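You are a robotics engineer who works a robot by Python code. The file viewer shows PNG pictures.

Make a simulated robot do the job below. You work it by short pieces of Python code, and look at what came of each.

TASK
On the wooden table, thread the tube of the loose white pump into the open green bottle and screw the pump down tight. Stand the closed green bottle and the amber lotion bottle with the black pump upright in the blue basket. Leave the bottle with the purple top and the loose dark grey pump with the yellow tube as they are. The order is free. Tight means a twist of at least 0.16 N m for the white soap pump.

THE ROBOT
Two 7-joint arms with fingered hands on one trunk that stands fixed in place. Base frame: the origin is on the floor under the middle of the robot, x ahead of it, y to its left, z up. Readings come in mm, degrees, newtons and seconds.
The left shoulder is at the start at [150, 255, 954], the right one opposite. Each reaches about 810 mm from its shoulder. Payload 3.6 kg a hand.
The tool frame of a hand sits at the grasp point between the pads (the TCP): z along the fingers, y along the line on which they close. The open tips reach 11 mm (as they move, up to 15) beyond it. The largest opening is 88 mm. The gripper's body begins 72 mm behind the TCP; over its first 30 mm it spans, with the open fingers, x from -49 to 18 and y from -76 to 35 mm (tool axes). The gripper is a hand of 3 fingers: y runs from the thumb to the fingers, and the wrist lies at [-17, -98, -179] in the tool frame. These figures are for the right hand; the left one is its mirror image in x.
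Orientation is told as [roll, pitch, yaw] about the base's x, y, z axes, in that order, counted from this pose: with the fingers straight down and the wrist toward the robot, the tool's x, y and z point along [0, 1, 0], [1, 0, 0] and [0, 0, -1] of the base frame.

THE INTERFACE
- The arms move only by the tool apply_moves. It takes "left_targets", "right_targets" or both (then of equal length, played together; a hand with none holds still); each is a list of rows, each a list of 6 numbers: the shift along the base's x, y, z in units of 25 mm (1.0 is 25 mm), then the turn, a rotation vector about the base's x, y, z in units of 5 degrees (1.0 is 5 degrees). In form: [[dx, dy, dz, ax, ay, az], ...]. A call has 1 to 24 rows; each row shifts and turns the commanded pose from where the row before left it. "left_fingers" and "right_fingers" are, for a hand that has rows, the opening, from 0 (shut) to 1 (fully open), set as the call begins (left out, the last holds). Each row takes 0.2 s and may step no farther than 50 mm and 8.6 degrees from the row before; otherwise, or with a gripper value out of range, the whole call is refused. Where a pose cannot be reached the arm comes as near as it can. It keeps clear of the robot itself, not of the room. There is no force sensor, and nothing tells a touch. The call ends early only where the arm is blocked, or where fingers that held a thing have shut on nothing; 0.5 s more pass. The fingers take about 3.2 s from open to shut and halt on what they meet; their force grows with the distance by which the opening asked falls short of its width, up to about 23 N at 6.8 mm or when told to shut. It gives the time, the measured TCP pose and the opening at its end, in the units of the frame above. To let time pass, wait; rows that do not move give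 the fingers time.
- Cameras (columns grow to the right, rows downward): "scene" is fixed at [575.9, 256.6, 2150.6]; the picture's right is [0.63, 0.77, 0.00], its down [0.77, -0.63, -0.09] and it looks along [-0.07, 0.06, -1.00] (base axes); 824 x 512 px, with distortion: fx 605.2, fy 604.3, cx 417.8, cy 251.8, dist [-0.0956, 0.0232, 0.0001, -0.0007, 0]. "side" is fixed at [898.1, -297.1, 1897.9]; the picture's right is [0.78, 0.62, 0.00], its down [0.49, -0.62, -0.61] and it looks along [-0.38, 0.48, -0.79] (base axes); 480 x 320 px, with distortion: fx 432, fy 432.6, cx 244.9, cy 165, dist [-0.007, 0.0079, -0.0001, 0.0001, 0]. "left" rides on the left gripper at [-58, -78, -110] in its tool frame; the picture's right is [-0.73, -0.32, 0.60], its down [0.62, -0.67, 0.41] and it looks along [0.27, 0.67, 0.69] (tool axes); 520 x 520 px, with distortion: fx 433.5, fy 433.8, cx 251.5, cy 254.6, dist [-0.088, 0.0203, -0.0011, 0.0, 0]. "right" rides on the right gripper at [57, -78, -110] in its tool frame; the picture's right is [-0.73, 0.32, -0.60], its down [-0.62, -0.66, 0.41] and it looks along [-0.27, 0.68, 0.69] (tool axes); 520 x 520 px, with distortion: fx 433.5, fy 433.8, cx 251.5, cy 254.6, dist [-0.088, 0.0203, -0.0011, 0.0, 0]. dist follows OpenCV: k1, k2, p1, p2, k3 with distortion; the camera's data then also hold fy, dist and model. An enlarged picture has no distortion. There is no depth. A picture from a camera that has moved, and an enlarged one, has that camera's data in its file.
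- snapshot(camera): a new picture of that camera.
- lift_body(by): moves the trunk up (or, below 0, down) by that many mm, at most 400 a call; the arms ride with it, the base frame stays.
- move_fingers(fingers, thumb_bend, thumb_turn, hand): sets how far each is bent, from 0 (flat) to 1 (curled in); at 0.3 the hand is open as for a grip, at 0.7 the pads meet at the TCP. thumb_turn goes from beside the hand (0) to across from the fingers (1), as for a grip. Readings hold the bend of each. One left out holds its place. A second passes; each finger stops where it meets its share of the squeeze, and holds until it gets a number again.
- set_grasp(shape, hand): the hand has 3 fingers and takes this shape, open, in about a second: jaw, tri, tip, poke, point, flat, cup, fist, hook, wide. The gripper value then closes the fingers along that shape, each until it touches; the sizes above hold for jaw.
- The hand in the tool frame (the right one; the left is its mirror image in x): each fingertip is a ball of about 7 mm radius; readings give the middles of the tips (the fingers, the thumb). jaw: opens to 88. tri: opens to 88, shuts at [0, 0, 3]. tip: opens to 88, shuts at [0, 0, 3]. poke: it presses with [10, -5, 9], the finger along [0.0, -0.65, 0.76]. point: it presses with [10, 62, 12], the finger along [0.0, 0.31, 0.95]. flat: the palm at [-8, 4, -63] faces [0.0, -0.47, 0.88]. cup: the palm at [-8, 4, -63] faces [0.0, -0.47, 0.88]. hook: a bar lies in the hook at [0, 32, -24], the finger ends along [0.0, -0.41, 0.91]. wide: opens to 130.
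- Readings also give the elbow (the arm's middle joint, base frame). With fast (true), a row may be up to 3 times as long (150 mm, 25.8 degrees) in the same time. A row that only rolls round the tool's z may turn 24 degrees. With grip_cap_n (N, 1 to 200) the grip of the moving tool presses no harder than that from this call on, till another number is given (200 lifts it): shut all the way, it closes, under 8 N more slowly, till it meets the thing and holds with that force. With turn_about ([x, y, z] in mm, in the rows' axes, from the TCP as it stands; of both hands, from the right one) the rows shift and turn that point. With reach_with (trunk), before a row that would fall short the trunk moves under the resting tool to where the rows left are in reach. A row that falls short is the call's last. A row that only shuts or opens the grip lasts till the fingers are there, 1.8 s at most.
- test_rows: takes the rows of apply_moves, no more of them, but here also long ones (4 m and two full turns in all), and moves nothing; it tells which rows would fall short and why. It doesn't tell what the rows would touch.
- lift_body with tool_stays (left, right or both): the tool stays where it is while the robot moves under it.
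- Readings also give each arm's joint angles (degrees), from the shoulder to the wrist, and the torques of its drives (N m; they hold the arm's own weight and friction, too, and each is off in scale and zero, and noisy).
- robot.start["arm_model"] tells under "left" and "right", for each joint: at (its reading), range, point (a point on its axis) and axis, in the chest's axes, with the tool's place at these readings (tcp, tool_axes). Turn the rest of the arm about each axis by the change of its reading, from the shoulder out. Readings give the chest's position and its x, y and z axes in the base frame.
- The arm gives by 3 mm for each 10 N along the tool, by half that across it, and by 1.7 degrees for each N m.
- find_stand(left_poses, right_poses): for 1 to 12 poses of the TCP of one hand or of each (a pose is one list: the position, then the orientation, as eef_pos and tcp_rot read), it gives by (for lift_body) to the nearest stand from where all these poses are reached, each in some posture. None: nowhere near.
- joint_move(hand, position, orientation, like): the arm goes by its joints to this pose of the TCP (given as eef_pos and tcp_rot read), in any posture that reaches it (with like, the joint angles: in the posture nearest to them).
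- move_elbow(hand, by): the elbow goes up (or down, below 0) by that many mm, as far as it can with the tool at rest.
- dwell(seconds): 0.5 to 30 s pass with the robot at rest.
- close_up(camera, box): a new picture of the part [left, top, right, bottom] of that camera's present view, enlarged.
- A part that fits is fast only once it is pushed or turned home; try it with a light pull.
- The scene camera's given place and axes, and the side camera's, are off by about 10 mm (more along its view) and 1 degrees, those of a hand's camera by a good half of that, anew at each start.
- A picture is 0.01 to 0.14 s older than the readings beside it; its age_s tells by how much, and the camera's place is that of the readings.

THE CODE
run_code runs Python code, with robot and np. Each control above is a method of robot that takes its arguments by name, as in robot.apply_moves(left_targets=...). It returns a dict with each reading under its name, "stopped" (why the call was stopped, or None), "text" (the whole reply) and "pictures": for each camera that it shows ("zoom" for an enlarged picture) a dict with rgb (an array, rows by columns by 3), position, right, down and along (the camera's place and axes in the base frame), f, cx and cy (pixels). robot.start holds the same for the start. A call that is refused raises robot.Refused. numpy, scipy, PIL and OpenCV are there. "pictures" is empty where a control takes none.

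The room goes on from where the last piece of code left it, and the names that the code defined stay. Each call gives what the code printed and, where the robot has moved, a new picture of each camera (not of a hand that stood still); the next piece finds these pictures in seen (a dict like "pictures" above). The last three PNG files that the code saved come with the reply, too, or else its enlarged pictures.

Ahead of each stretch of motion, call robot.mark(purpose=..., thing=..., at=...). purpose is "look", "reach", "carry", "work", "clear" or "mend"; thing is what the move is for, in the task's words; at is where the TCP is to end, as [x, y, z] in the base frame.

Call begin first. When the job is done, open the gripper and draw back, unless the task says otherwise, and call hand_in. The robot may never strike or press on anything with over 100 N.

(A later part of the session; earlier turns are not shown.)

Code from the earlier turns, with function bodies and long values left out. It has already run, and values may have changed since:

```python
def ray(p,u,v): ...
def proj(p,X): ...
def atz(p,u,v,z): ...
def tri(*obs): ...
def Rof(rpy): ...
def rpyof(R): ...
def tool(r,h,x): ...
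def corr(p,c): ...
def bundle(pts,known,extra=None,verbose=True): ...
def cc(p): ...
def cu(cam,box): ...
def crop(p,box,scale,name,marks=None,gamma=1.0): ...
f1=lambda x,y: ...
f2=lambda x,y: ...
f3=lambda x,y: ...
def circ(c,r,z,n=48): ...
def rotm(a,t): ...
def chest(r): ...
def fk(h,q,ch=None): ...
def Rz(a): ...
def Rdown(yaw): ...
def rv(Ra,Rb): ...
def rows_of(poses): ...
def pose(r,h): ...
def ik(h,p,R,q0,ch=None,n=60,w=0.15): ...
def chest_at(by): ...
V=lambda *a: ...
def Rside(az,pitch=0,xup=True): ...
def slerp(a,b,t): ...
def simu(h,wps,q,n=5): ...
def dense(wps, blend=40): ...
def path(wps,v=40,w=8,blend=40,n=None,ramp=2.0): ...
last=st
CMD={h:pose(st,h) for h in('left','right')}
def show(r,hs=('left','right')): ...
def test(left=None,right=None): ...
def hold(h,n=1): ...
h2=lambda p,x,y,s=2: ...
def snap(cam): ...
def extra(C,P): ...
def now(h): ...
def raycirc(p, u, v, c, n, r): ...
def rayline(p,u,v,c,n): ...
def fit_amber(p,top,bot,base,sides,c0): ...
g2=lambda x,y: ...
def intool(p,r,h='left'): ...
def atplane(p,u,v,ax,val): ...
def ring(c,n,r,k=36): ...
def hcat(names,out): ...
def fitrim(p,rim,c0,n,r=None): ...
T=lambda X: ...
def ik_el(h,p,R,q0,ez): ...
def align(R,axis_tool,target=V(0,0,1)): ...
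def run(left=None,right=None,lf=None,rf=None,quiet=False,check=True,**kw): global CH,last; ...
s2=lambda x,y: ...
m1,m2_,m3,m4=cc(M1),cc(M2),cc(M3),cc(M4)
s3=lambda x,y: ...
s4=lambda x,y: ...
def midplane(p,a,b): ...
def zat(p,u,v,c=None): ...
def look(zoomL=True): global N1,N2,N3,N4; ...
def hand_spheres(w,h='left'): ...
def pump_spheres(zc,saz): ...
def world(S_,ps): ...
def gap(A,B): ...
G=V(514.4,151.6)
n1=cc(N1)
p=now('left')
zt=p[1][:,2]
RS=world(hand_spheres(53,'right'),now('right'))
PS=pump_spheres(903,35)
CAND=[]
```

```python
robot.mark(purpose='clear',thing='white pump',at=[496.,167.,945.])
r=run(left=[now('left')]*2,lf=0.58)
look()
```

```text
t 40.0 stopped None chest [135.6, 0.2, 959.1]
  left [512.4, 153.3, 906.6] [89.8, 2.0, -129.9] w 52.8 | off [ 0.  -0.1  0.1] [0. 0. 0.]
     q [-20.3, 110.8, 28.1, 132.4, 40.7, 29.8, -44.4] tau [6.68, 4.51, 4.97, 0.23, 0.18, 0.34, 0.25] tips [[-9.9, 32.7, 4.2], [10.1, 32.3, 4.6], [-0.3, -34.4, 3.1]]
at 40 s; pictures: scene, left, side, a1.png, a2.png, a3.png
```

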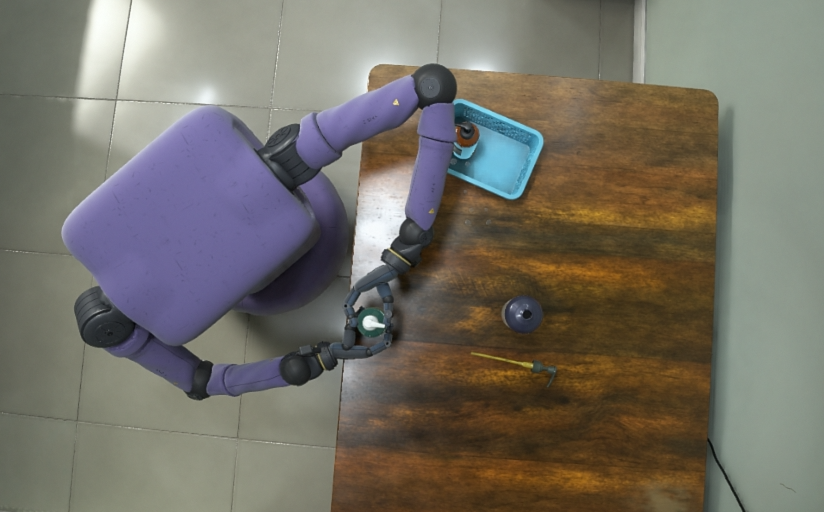

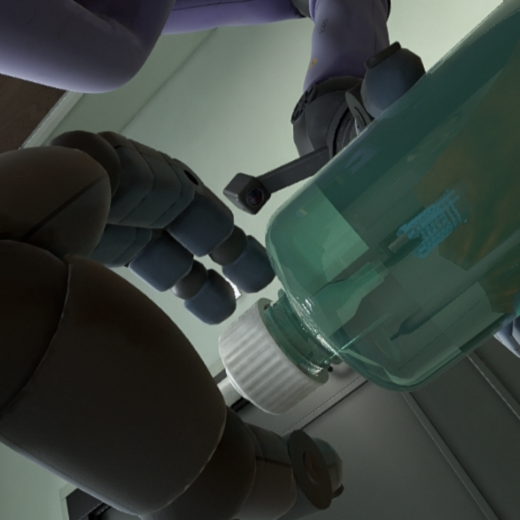

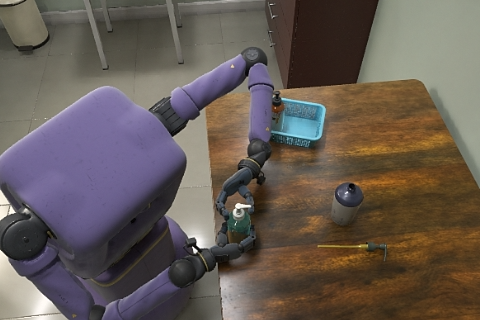

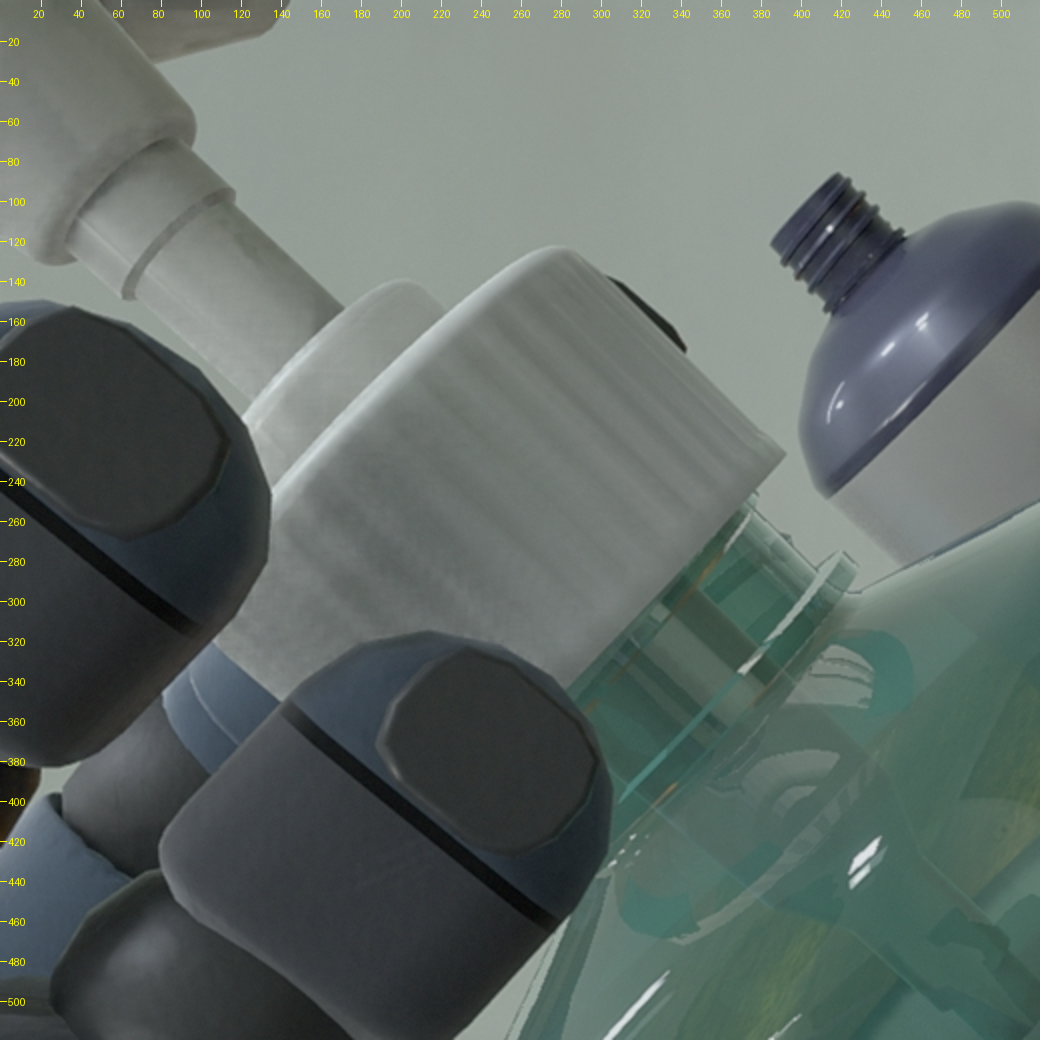

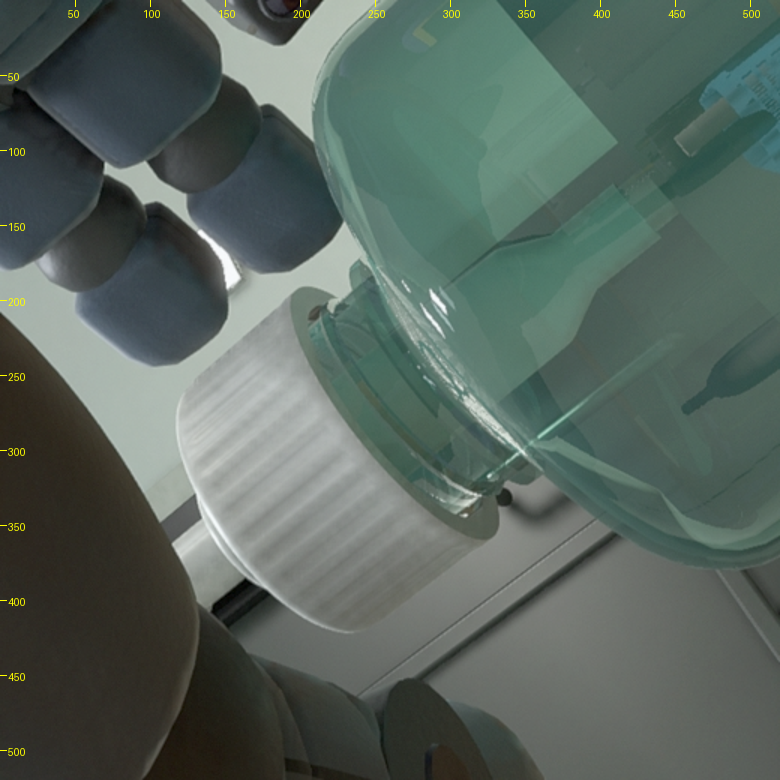

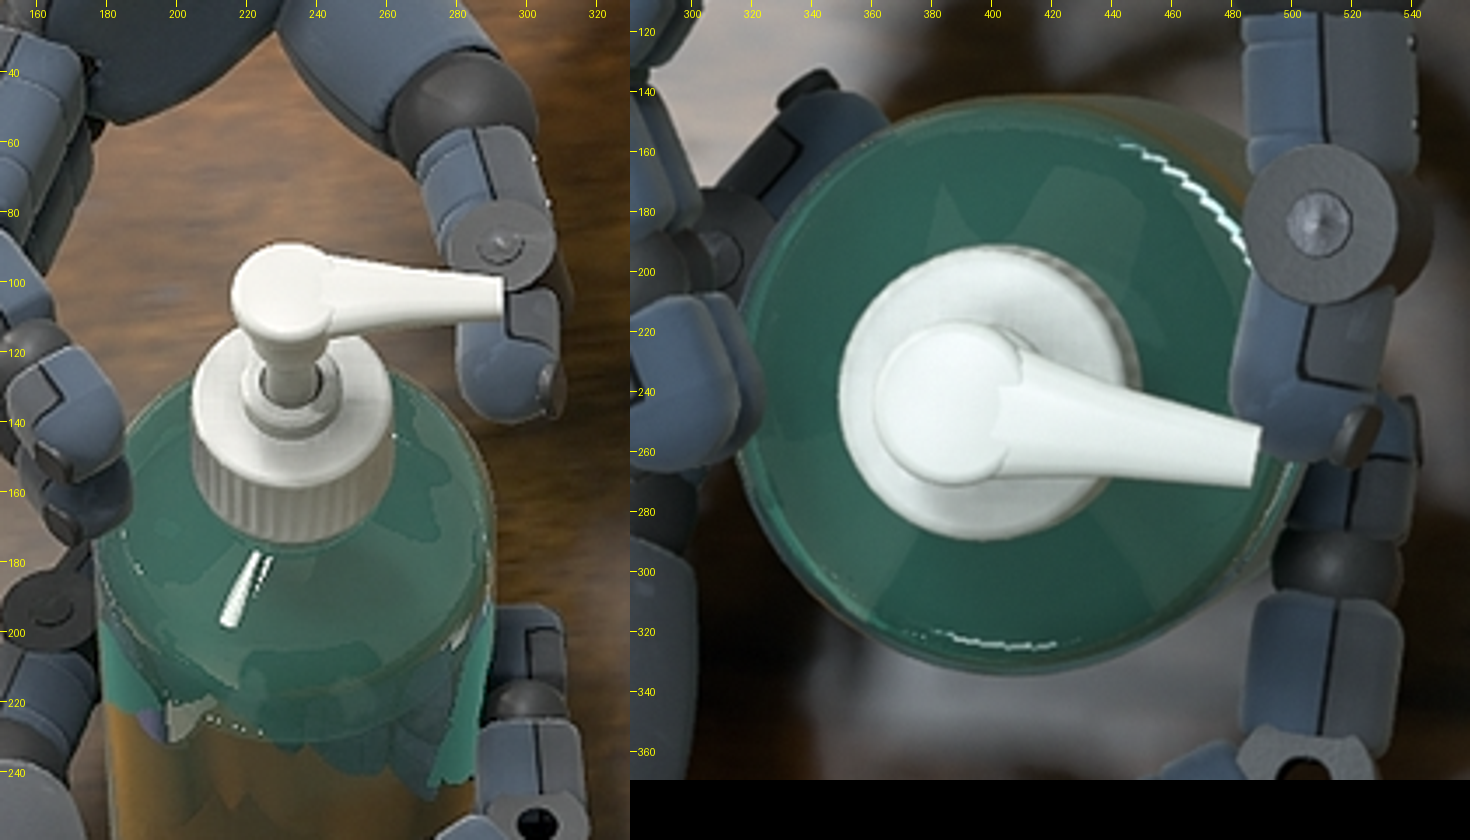

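```python
n1,n3,n4=cc(N1),cc(N3),cc(N4)
s3=lambda x,y:(cc(N3),150+x/3.5-.5,20+y/3.5-.5);s4=lambda x,y:(cc(N4),280+(x-630)/3-.5,110+y/3-.5)
print('collar bottom',zat(*h2(n1,787,453)))
c_=tri(s3(291,402),s4(984,394))[0];h_=tri(s3(286,293),s4(951,403))[0];s_=tri(s3(503,296),s4(1256,457))[0];print(c_,h_,s_,np.degrees(np.arctan2(*(s_-h_)[1::-1])))
p=now('left');zt=p[1][:,2]
WL=[p,(p[0]-zt*24+V(0,0,8),Rside(-37,0)),(p[0]-zt*20+V(0,0,66),Rside(-28,3)),(V(542,158,980),Rside(-14,12)),(V(530,154,976),Rside(22,52)),(V(*G,962),Rdown(-18))]
PL=path(WL,v=18,w=8.4,blend=[12,20,30,30],n=24,ramp=1.2)
PS=pump_spheres(902.2,40);print([round(gap(world(hand_spheres(52),a),PS)) for a in PL])
test(left=PL[:15]+PL[16::2]+[(V(*G,903),Rdown(y)) for y in(-18,-80,-140,-60,20)])
robot.mark(purpose='reach',thing='collar of the white pump',at=[float(G[0]),float(G[1]),904.5])
r=run(left=PL);print(r['left_elbow'],[l for l in r['text'].split('\n') if 'allow' in l])
```

```text
collar bottom (np.float64(893.787677021125), np.float64(13.919668775590408))
[513.9 150.4 911.2] [513.8 150.  943.2] [538.9 170.7 941.5] 39.44224315269849
[7, 10, 14, 18, 20, 21, 21, 22, 27, 31, 31, 30, 29, 29, 29, 30, 29, 28, 27, 26, 25, 25, 25, 20, 18]
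every row is in reach
left fingertips at the last pose, as now bent (base frame): [[547.0, 152.0, 898.0], [541.0, 171.0, 898.0], [481.0, 138.0, 899.0]]
t 45.3 stopped None chest [135.2, 1.5, 959.5]
  left [511.8, 148.2, 961.4] [0.1, -0.1, -18.0] w 52.5 | off [-2.6 -3.4 -0.6] [ 0.1 -0.1  0. ]
     q [-11.8, 136.1, 62.5, 123.8, 100.6, -61.5, 58.9] tau [7.35, 2.27, 4.47, -3.16, -0.45, 0.17, 0.21] tips [[-9.9, 32.7, 4.2], [10.1, 32.3, 4.6], [-0.3, -34.4, 3.1]]
[287.9, 450.9, 1153.9] ["left joints allow a turn about the tool's z of: [120.0, -40.0]"]
at 45 s; pictures: scene, left, side
```

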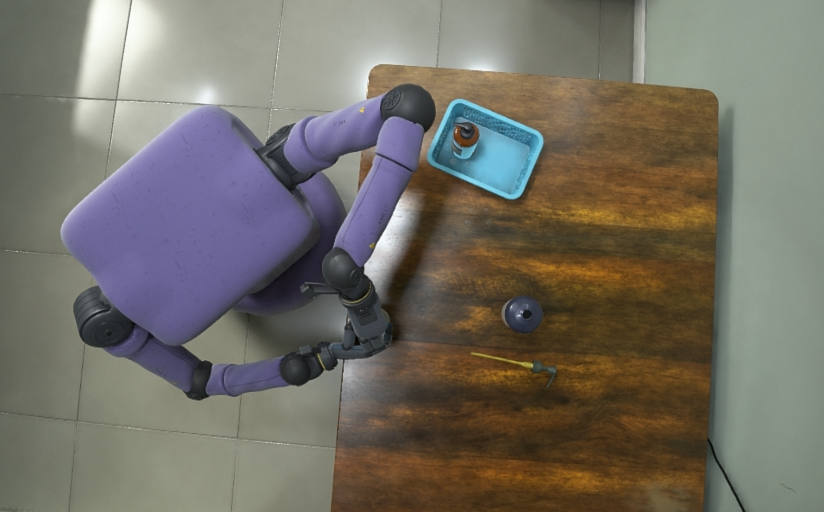

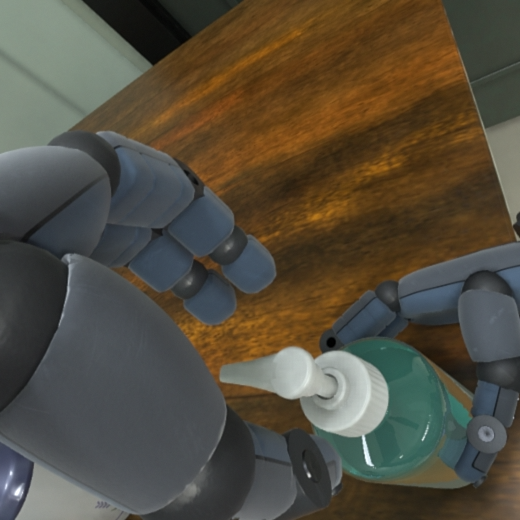

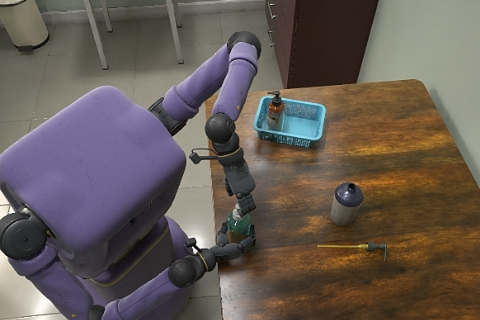

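```python
O1=cu('left',[260,310,420,470]);O2=cu('right',[0,0,260,260])
G=V(513.9,150.6)
mk=np.vstack([circ(G,15.5,910),circ(G,15.9,893.8),circ(G,8.6,942,24),[tool(last,'left',f) for f in last['left_fingertips']]])
crop(O1,(0,0,520,520),2,'a1.png',proj(cc(O1),mk));crop(O2,(0,0,520,520),2,'a2.png',proj(cc(O2),mk),.8)
```

```text
at 45 s; pictures: a1.png, a2.png
```

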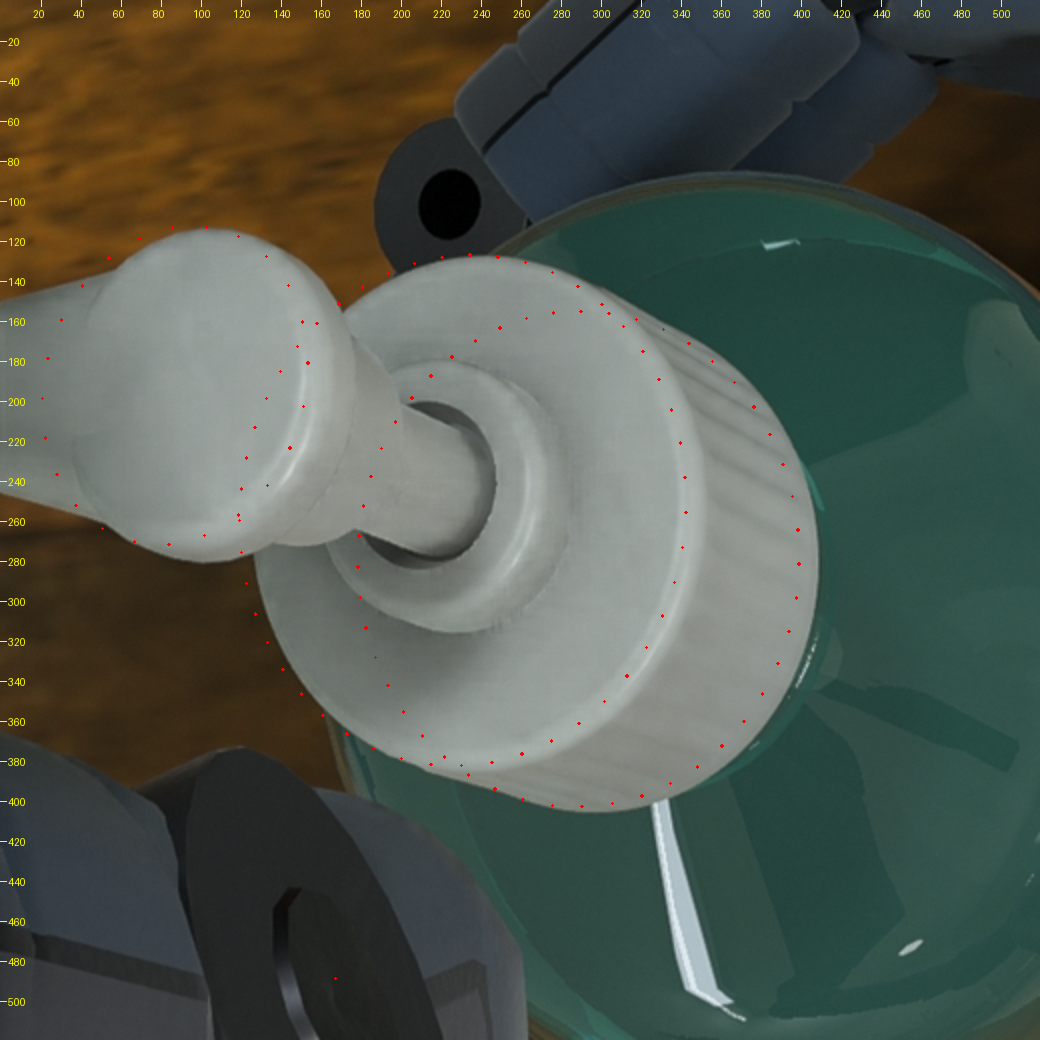

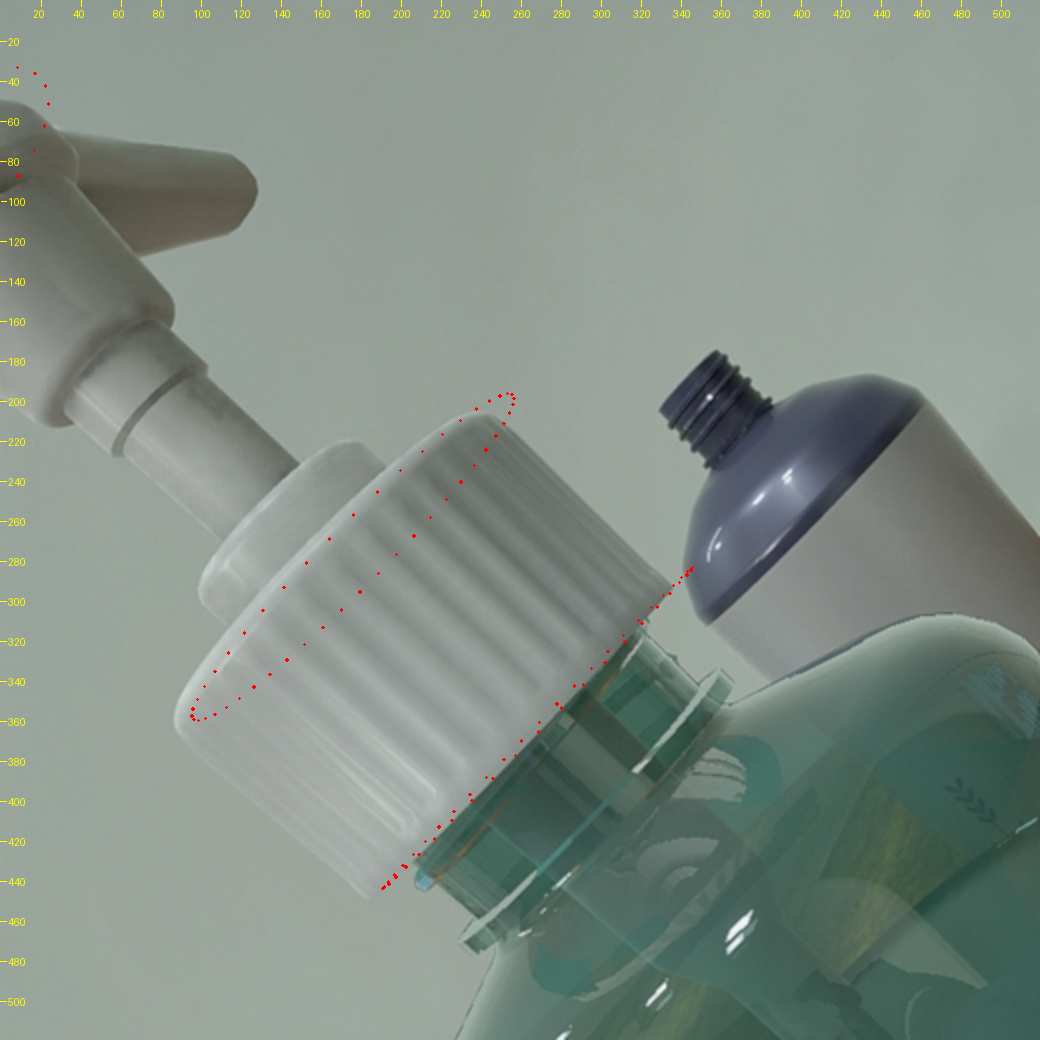

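```python
p=now('left')
r=run(left=path([p,(V(514.7,149.4,950),Rdown(-18)),(V(514.7,149.4,904),Rdown(-18))],v=16,blend=10),lf=0.5)
def look2(extra=None):
    global O1,O2
    O1=cu('left',[170,240,410,480]);O2=cu('right',[0,0,260,260])
    t,R=now('left');c=tool(last,'left',V(.2,-1.4,0))
    mk=np.vstack([circ(c,15.5,t[2]+6),circ(c,15.9,t[2]-10.2)])
    crop(O1,(0,0,520,520),2,'a1.png',proj(cc(O1),mk),.8);crop(O2,(0,0,520,520),2,'a2.png',None,.7)
look2()
```

```text
t 46.8 stopped None chest [135.3, 1.5, 959.5]
  left [516.8, 151.2, 903.4] [0.1, 0.1, -18.0] w 43.3 | off [ 2.1  1.8 -0.6] [ 0.1  0.1 -0. ]
     q [-15.7, 135.9, 57.0, 129.7, 89.6, -55.9, 66.7] tau [7.84, 2.29, 4.44, -2.69, -0.52, 0.11, 0.27] tips [[-9.8, 28.6, 3.1], [10.0, 28.8, 2.6], [-0.6, -30.5, 3.7]]
at 47 s; pictures: scene, left, side, a1.png, a2.png
```

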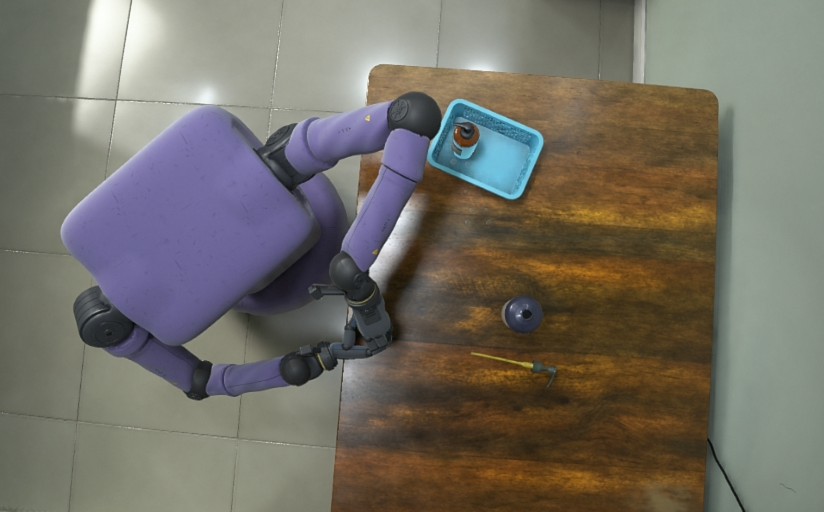

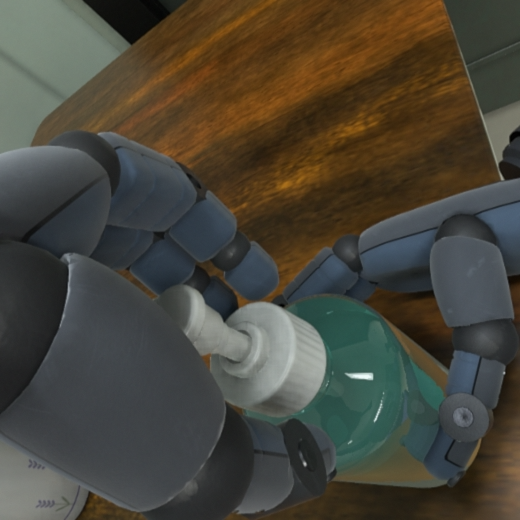

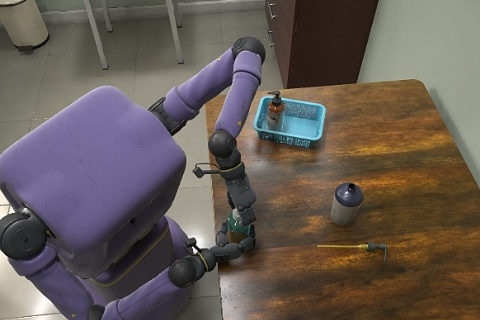

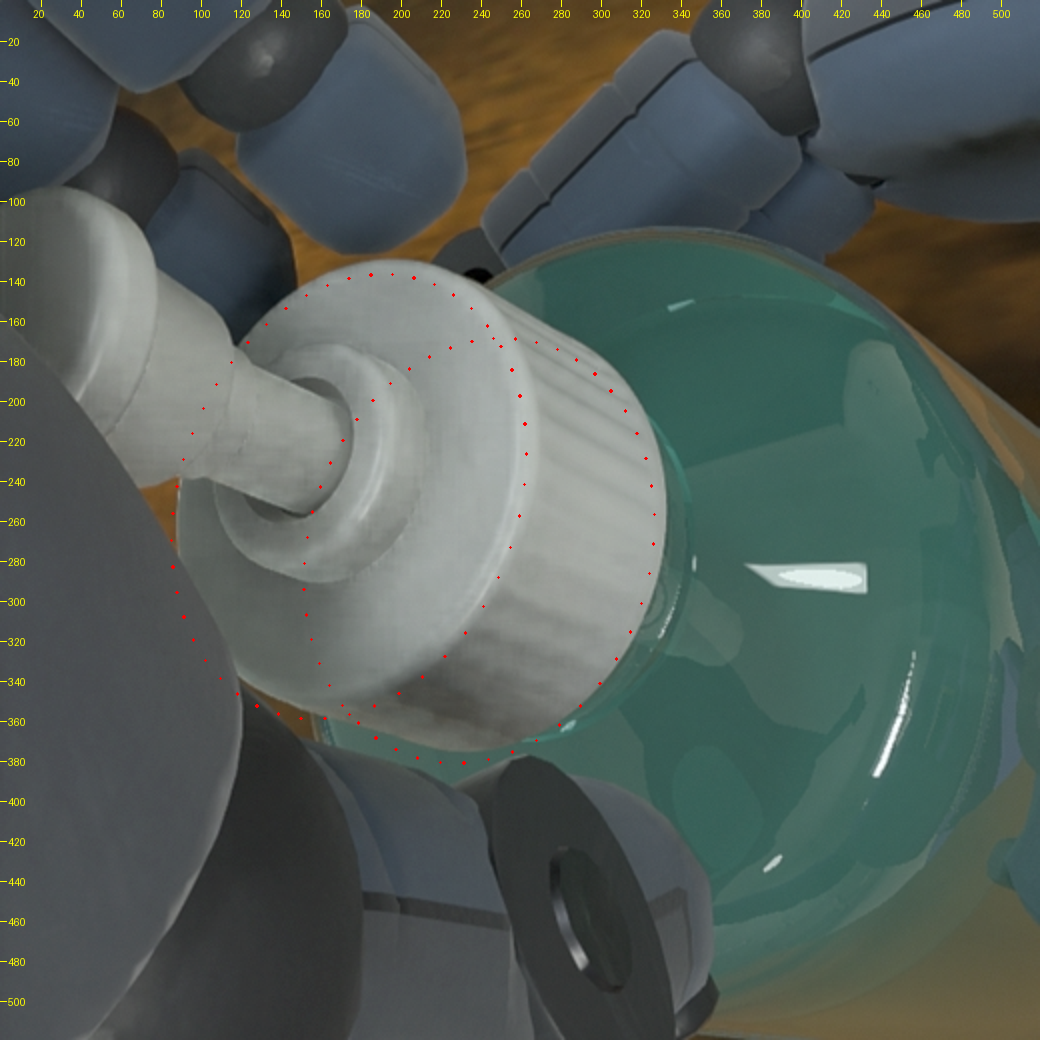

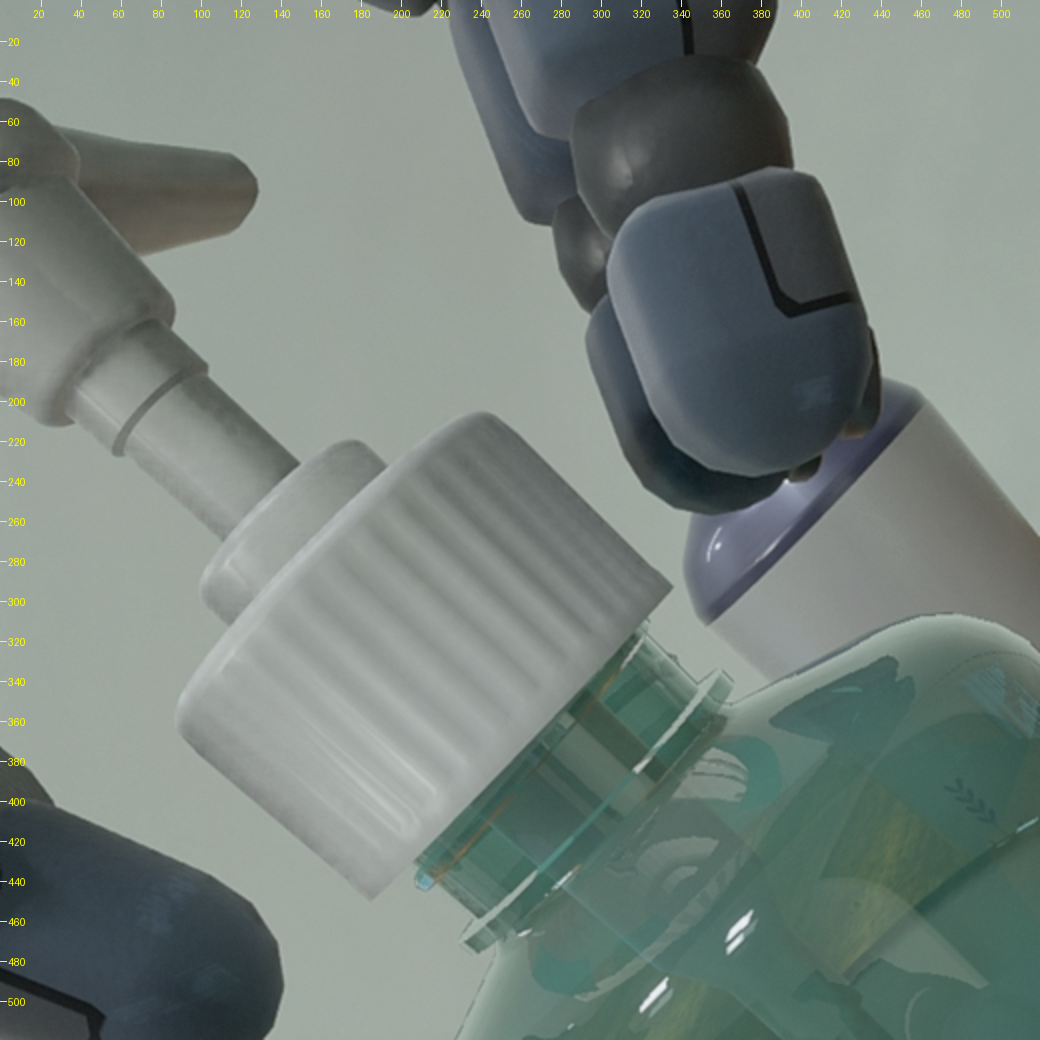

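```python
OFF=V(0.2,-1.4,0)
Cc=(CMD['left'][0]+CMD['left'][1]@V(-0.8,-1.4,0))[:2]
def top(yaw,z): 
    R=Rdown(yaw);return (V(*Cc,z)-R@OFF,R)
BG0=cu('right',[140,0,400,160]);rbase=last
q=top(-18,904)
r=run(left=[CMD['left'],q,q,q,q,q],lf=0.0,grip_cap_n=14)
show(r,['right']);look2()
```

```text
t 48.3 stopped None chest [135.3, 1.5, 959.5]
  left [514.5, 150.8, 902.7] [0.1, 0.1, -18.0] w 24.4 | off [ 0.1  2.4 -1.3] [ 0.1  0.1 -0. ]
     q [-15.7, 136.2, 57.1, 129.8, 89.5, -55.8, 67.1] tau [8.79, 1.67, 4.58, -2.78, -0.66, 0.09, 0.26] tips [[-10.5, 18.6, 3.2], [10.7, 19.3, 2.8], [-0.3, -19.2, 2.2]]
t 48.3 stopped None chest [135.3, 1.5, 959.5]
  right [513.6, 156.3, 825.2] [84.9, 0.2, 19.9] w 49.6 | off [ 0.  -0.9  1.4] [ 0.  -0.1 -0.1]
     q [54.0, 7.1, -50.4, 105.7, -126.1, 34.9, -109.7] tau [10.58, -3.6, 3.34, 4.62, 0.13, -0.59, 0.06] tips [[10.6, 34.1, 3.2], [-9.6, 33.8, 2.4], [0.8, -34.5, 2.0]]
at 48 s; pictures: scene, left, side, a1.png, a2.png
```

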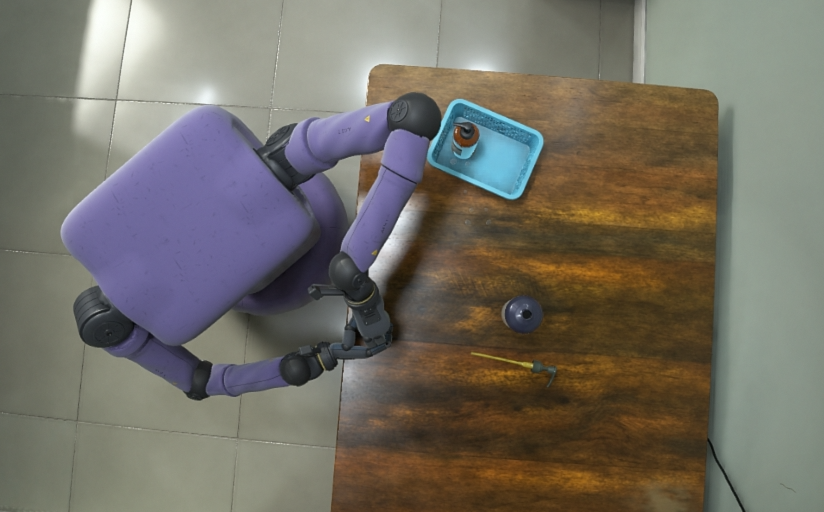

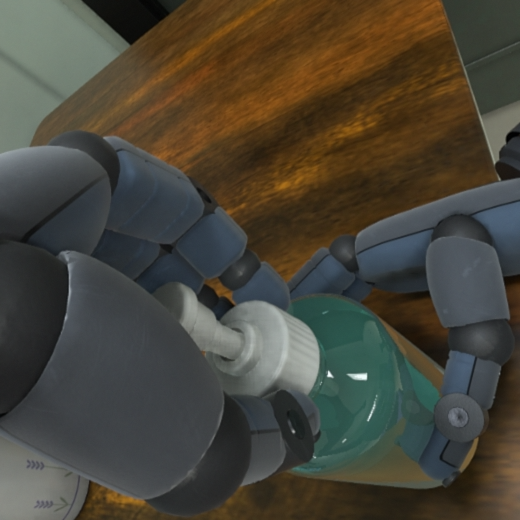

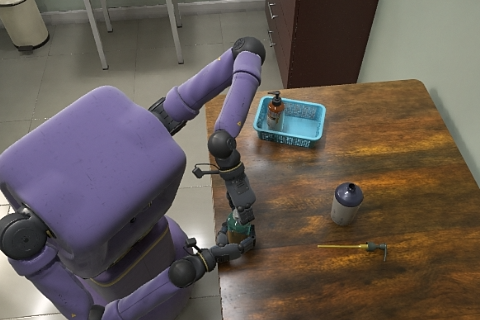

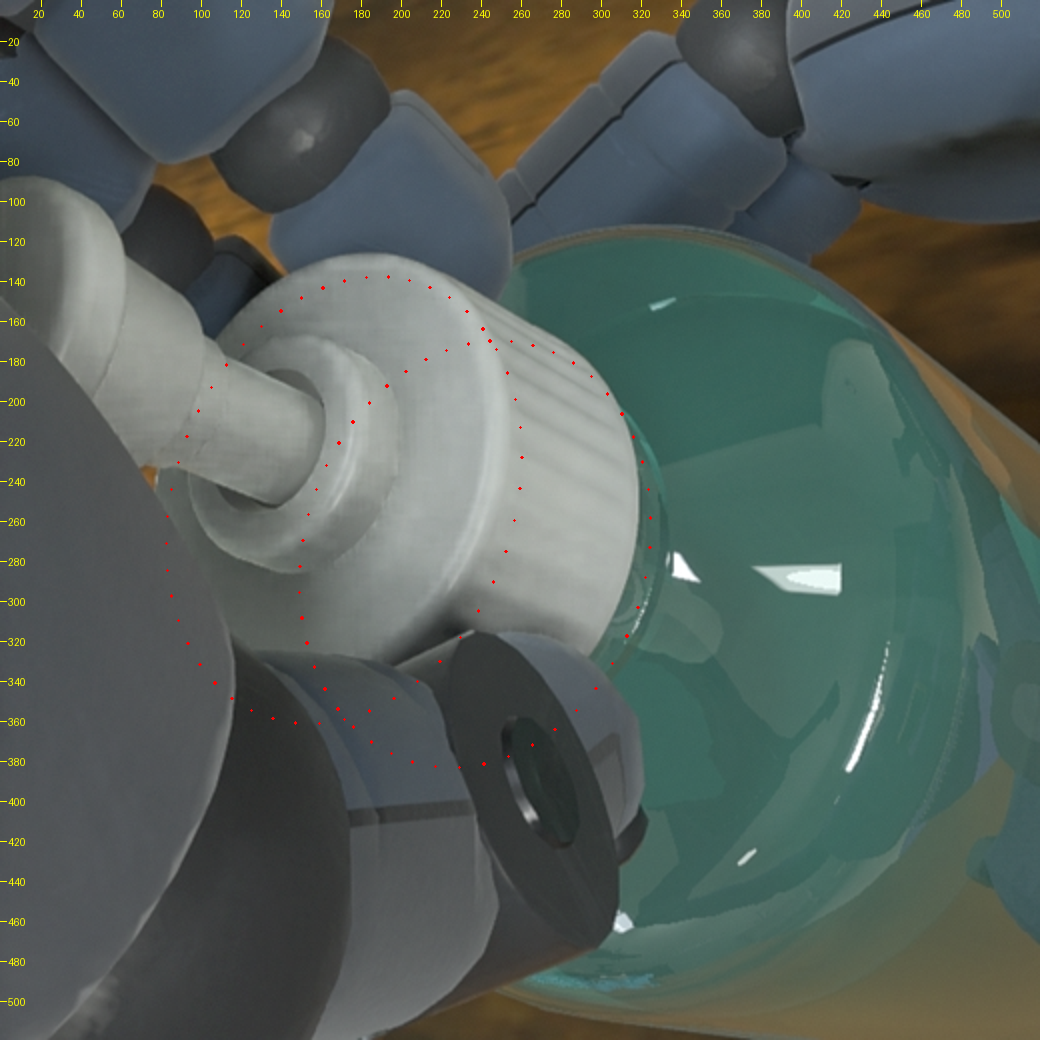

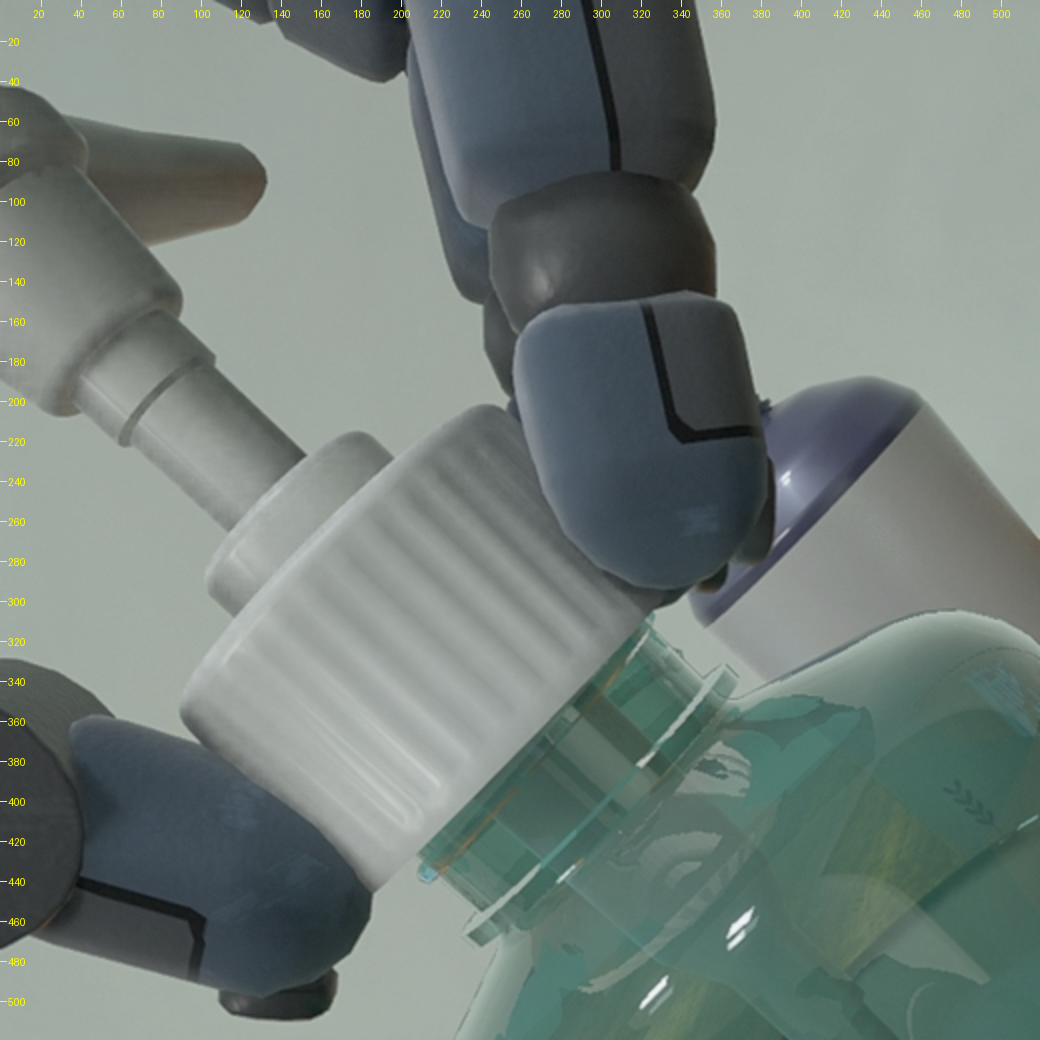

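```python
OFF=V(0.2,0.6,0);Cc=(CMD['left'][0]+CMD['left'][1]@OFF)[:2];print(Cc)
def stroke(y0,y1,z0,z1,step=8.4,pre=0):
    N=int(np.ceil(abs(y1-y0)/step+1.3));tt=np.arange(N)+.5;vel=np.minimum(1,np.minimum(tt,N-tt)/1.3);s=np.cumsum(vel)/vel.sum()
    return [CMD['left']]+[top(y0+(y1-y0)*a,z0-pre+(z1-z0)*a) for a in s]
robot.mark(purpose='work',thing='white pump, screwed onto the green bottle',at=[float(Cc[0]),float(Cc[1]),902.])
r=run(left=stroke(-18,-138,904,902.9,pre=.6));show(r,['right'])
def look3():
    global O1,O2,O3
    O1=cu('left',[170,240,410,480]);O2=cu('right',[0,0,260,260]);O3=cu('side',[205,185,275,250])
    t,R=now('left');c=tool(last,'left',OFF)
    mk=np.vstack([circ(c,15.5,t[2]+6),circ(c,15.9,t[2]-10.2)])
    crop(O1,(0,0,520,520),1.4,'b1.png',proj(cc(O1),mk),.8);crop(O3,(120,0,360,320),2.27,'b2.png',None,.8);hcat(['b1.png','b2.png'],'a1.png');crop(O2,(0,0,520,520),2,'a2.png',None,.7)
look3()
```

```text
[515.  148.5]
t 52.0 stopped None chest [136.1, 0.7, 958.6]
  left [516.3, 150.6, 901.9] [0.4, -0.3, -138.1] w 23.5 | off [ 1.   1.6 -0.4] [-0.5 -0.  -0.1]
     q [-49.8, 143.5, 84.2, 90.0, 143.2, -91.4, -82.1] tau [13.0, 0.09, 5.26, -0.84, -0.09, 0.0, 0.23] tips [[-10.1, 17.8, 2.9], [9.5, 18.3, 3.3], [-0.3, -19.2, 2.2]]
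t 52.0 stopped None chest [136.1, 0.7, 958.6]
  right [513.4, 156.3, 825.3] [84.8, 0.2, 19.9] w 49.3 | off [-0.2 -0.9  1.5] [-0.1 -0.1 -0.1]
     q [54.0, 7.0, -50.3, 106.0, -126.6, 35.3, -109.2] tau [9.95, -3.06, 3.35, 4.61, 0.13, -0.76, 0.02] tips [[10.6, 34.1, 3.2], [-9.6, 33.8, 2.4], [0.0, -35.1, 1.9]]
at 52 s; pictures: scene, left, side, a1.png, a2.png
```

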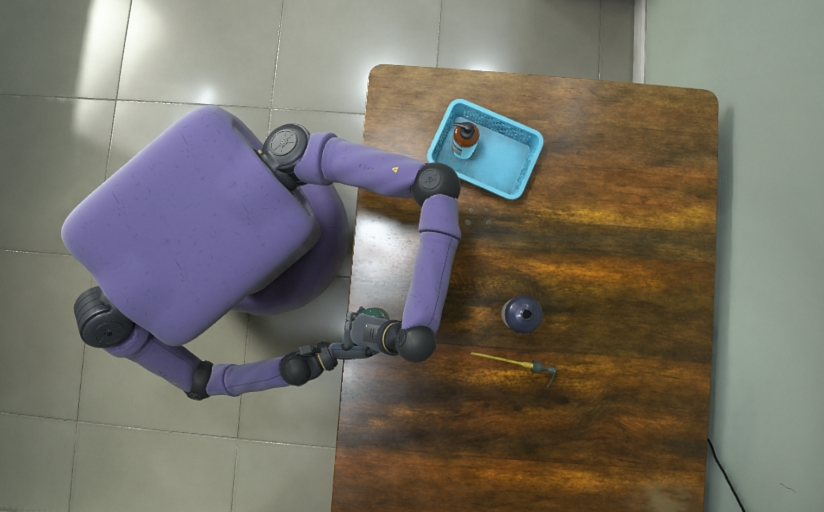

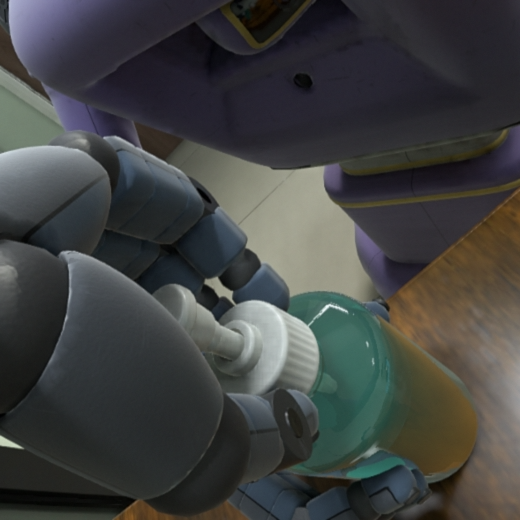

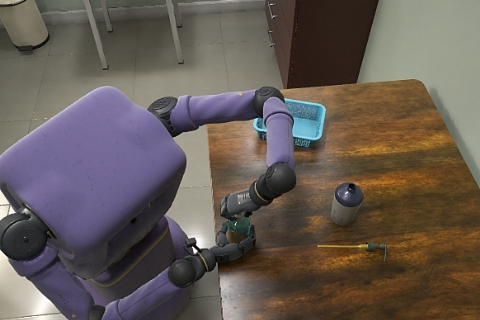

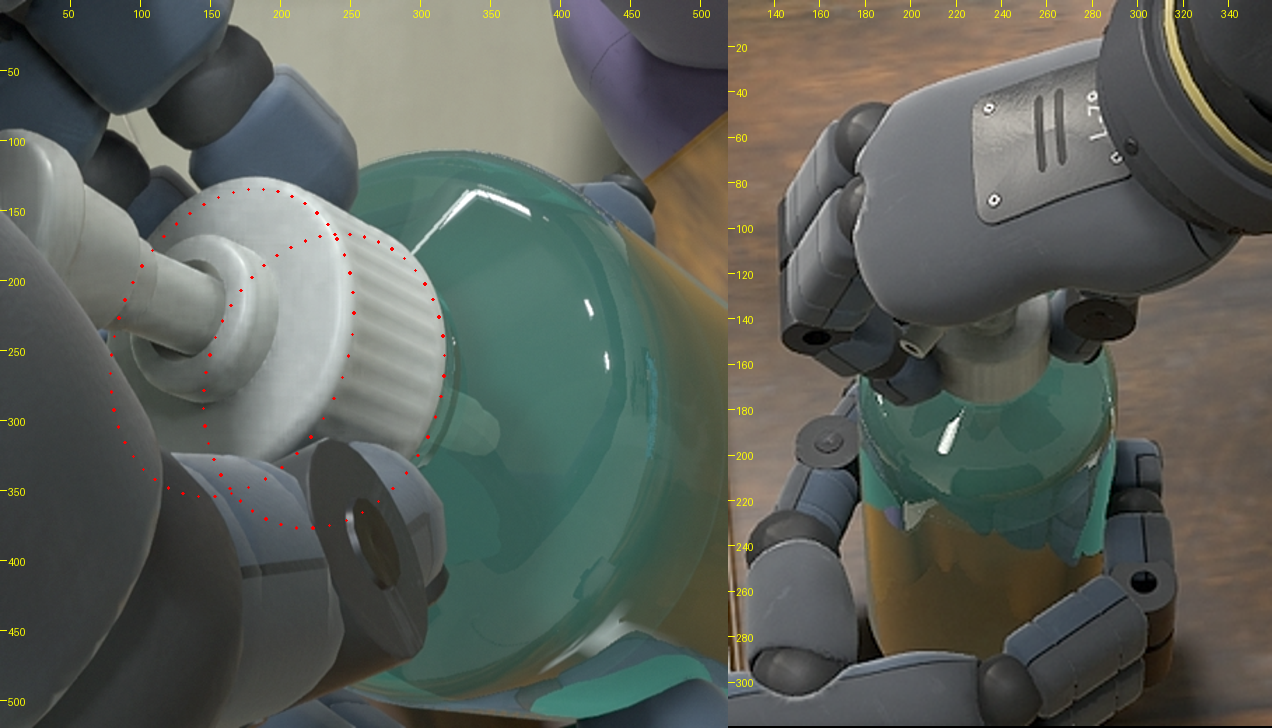

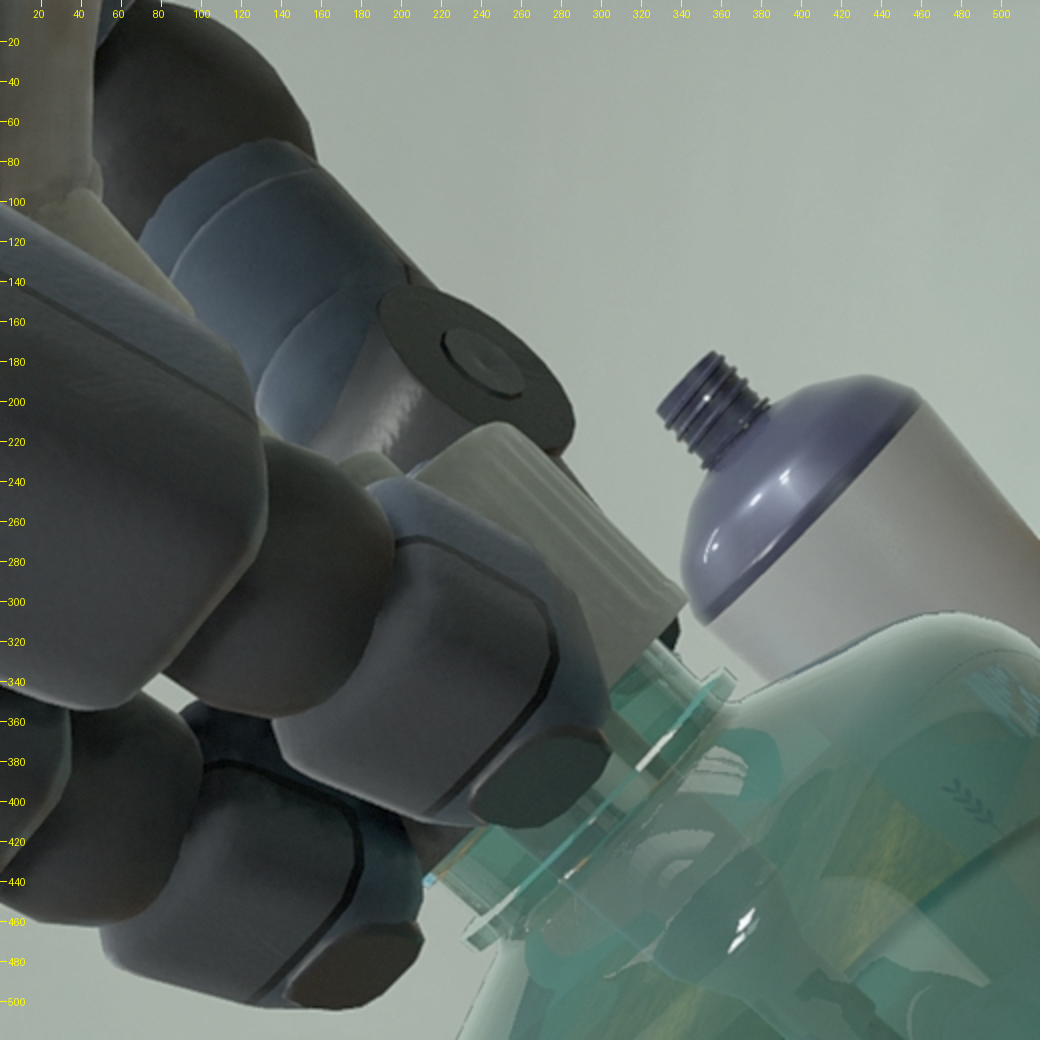

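```python
def sm(x): x=np.clip(x,0,1);return x*x*(3-2*x)
def regrip_path(y0,y1,z0,z1,saz,zc,lift=57):
    out=[CMD['left']]*3
    N=17
    for i in range(1,N+1):
        yaw=y0+(y1-y0)*sm((i-2.5)/12.5);z=z0+(lift)*sm(i/4.5)+(z1-z0-lift)*sm((i-11.5)/5.5)
        out.append(top(yaw,z))
    P_=pump_spheres(zc,saz);P_[:,:2]+=Cc-G;P_=np.vstack([P_[:4],P_[28:32]])
    g=[round(gap(world(hand_spheres(44),a),P_)) for a in out];print('gaps',g);assert min(g)>=4
    return out
print('collar bottom',zat(*h2(cc(O2),686,601)),zat(*h2(cc(O2),673,587)),'flange',zat(*h2(cc(O2),724,668)))
PL=regrip_path(-138,20,902.3,902.8,-80,901)
robot.mark(purpose='reach',thing='collar of the white pump',at=[float(Cc[0]),float(Cc[1]),902.8])
r=run(left=PL,lf=0.5)
look3()
```

```text
collar bottom (np.float64(892.5986063728151), np.float64(15.605610033572725)) (np.float64(893.9068673005687), np.float64(15.661276700173174)) flange (np.float64(887.427055682709), np.float64(14.084525262556877))
gaps [11, 11, 11, 14, 10, 7, 11, 10, 7, 7, 8, 7, 11, 15, 18, 16, 14, 14, 16, 15]
Traceback (most recent call last):
  File "code53", line 15, in <module>
    r=run(left=PL,lf=0.5)
  File "code38", line 12, in run
    r=robot.apply_moves(**a,**kw);last=r;CH=chest(r);LOG.append(r)
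Refused: row 7 steps farther than a row can; nothing moved
at 52 s; pictures: scene, side
```

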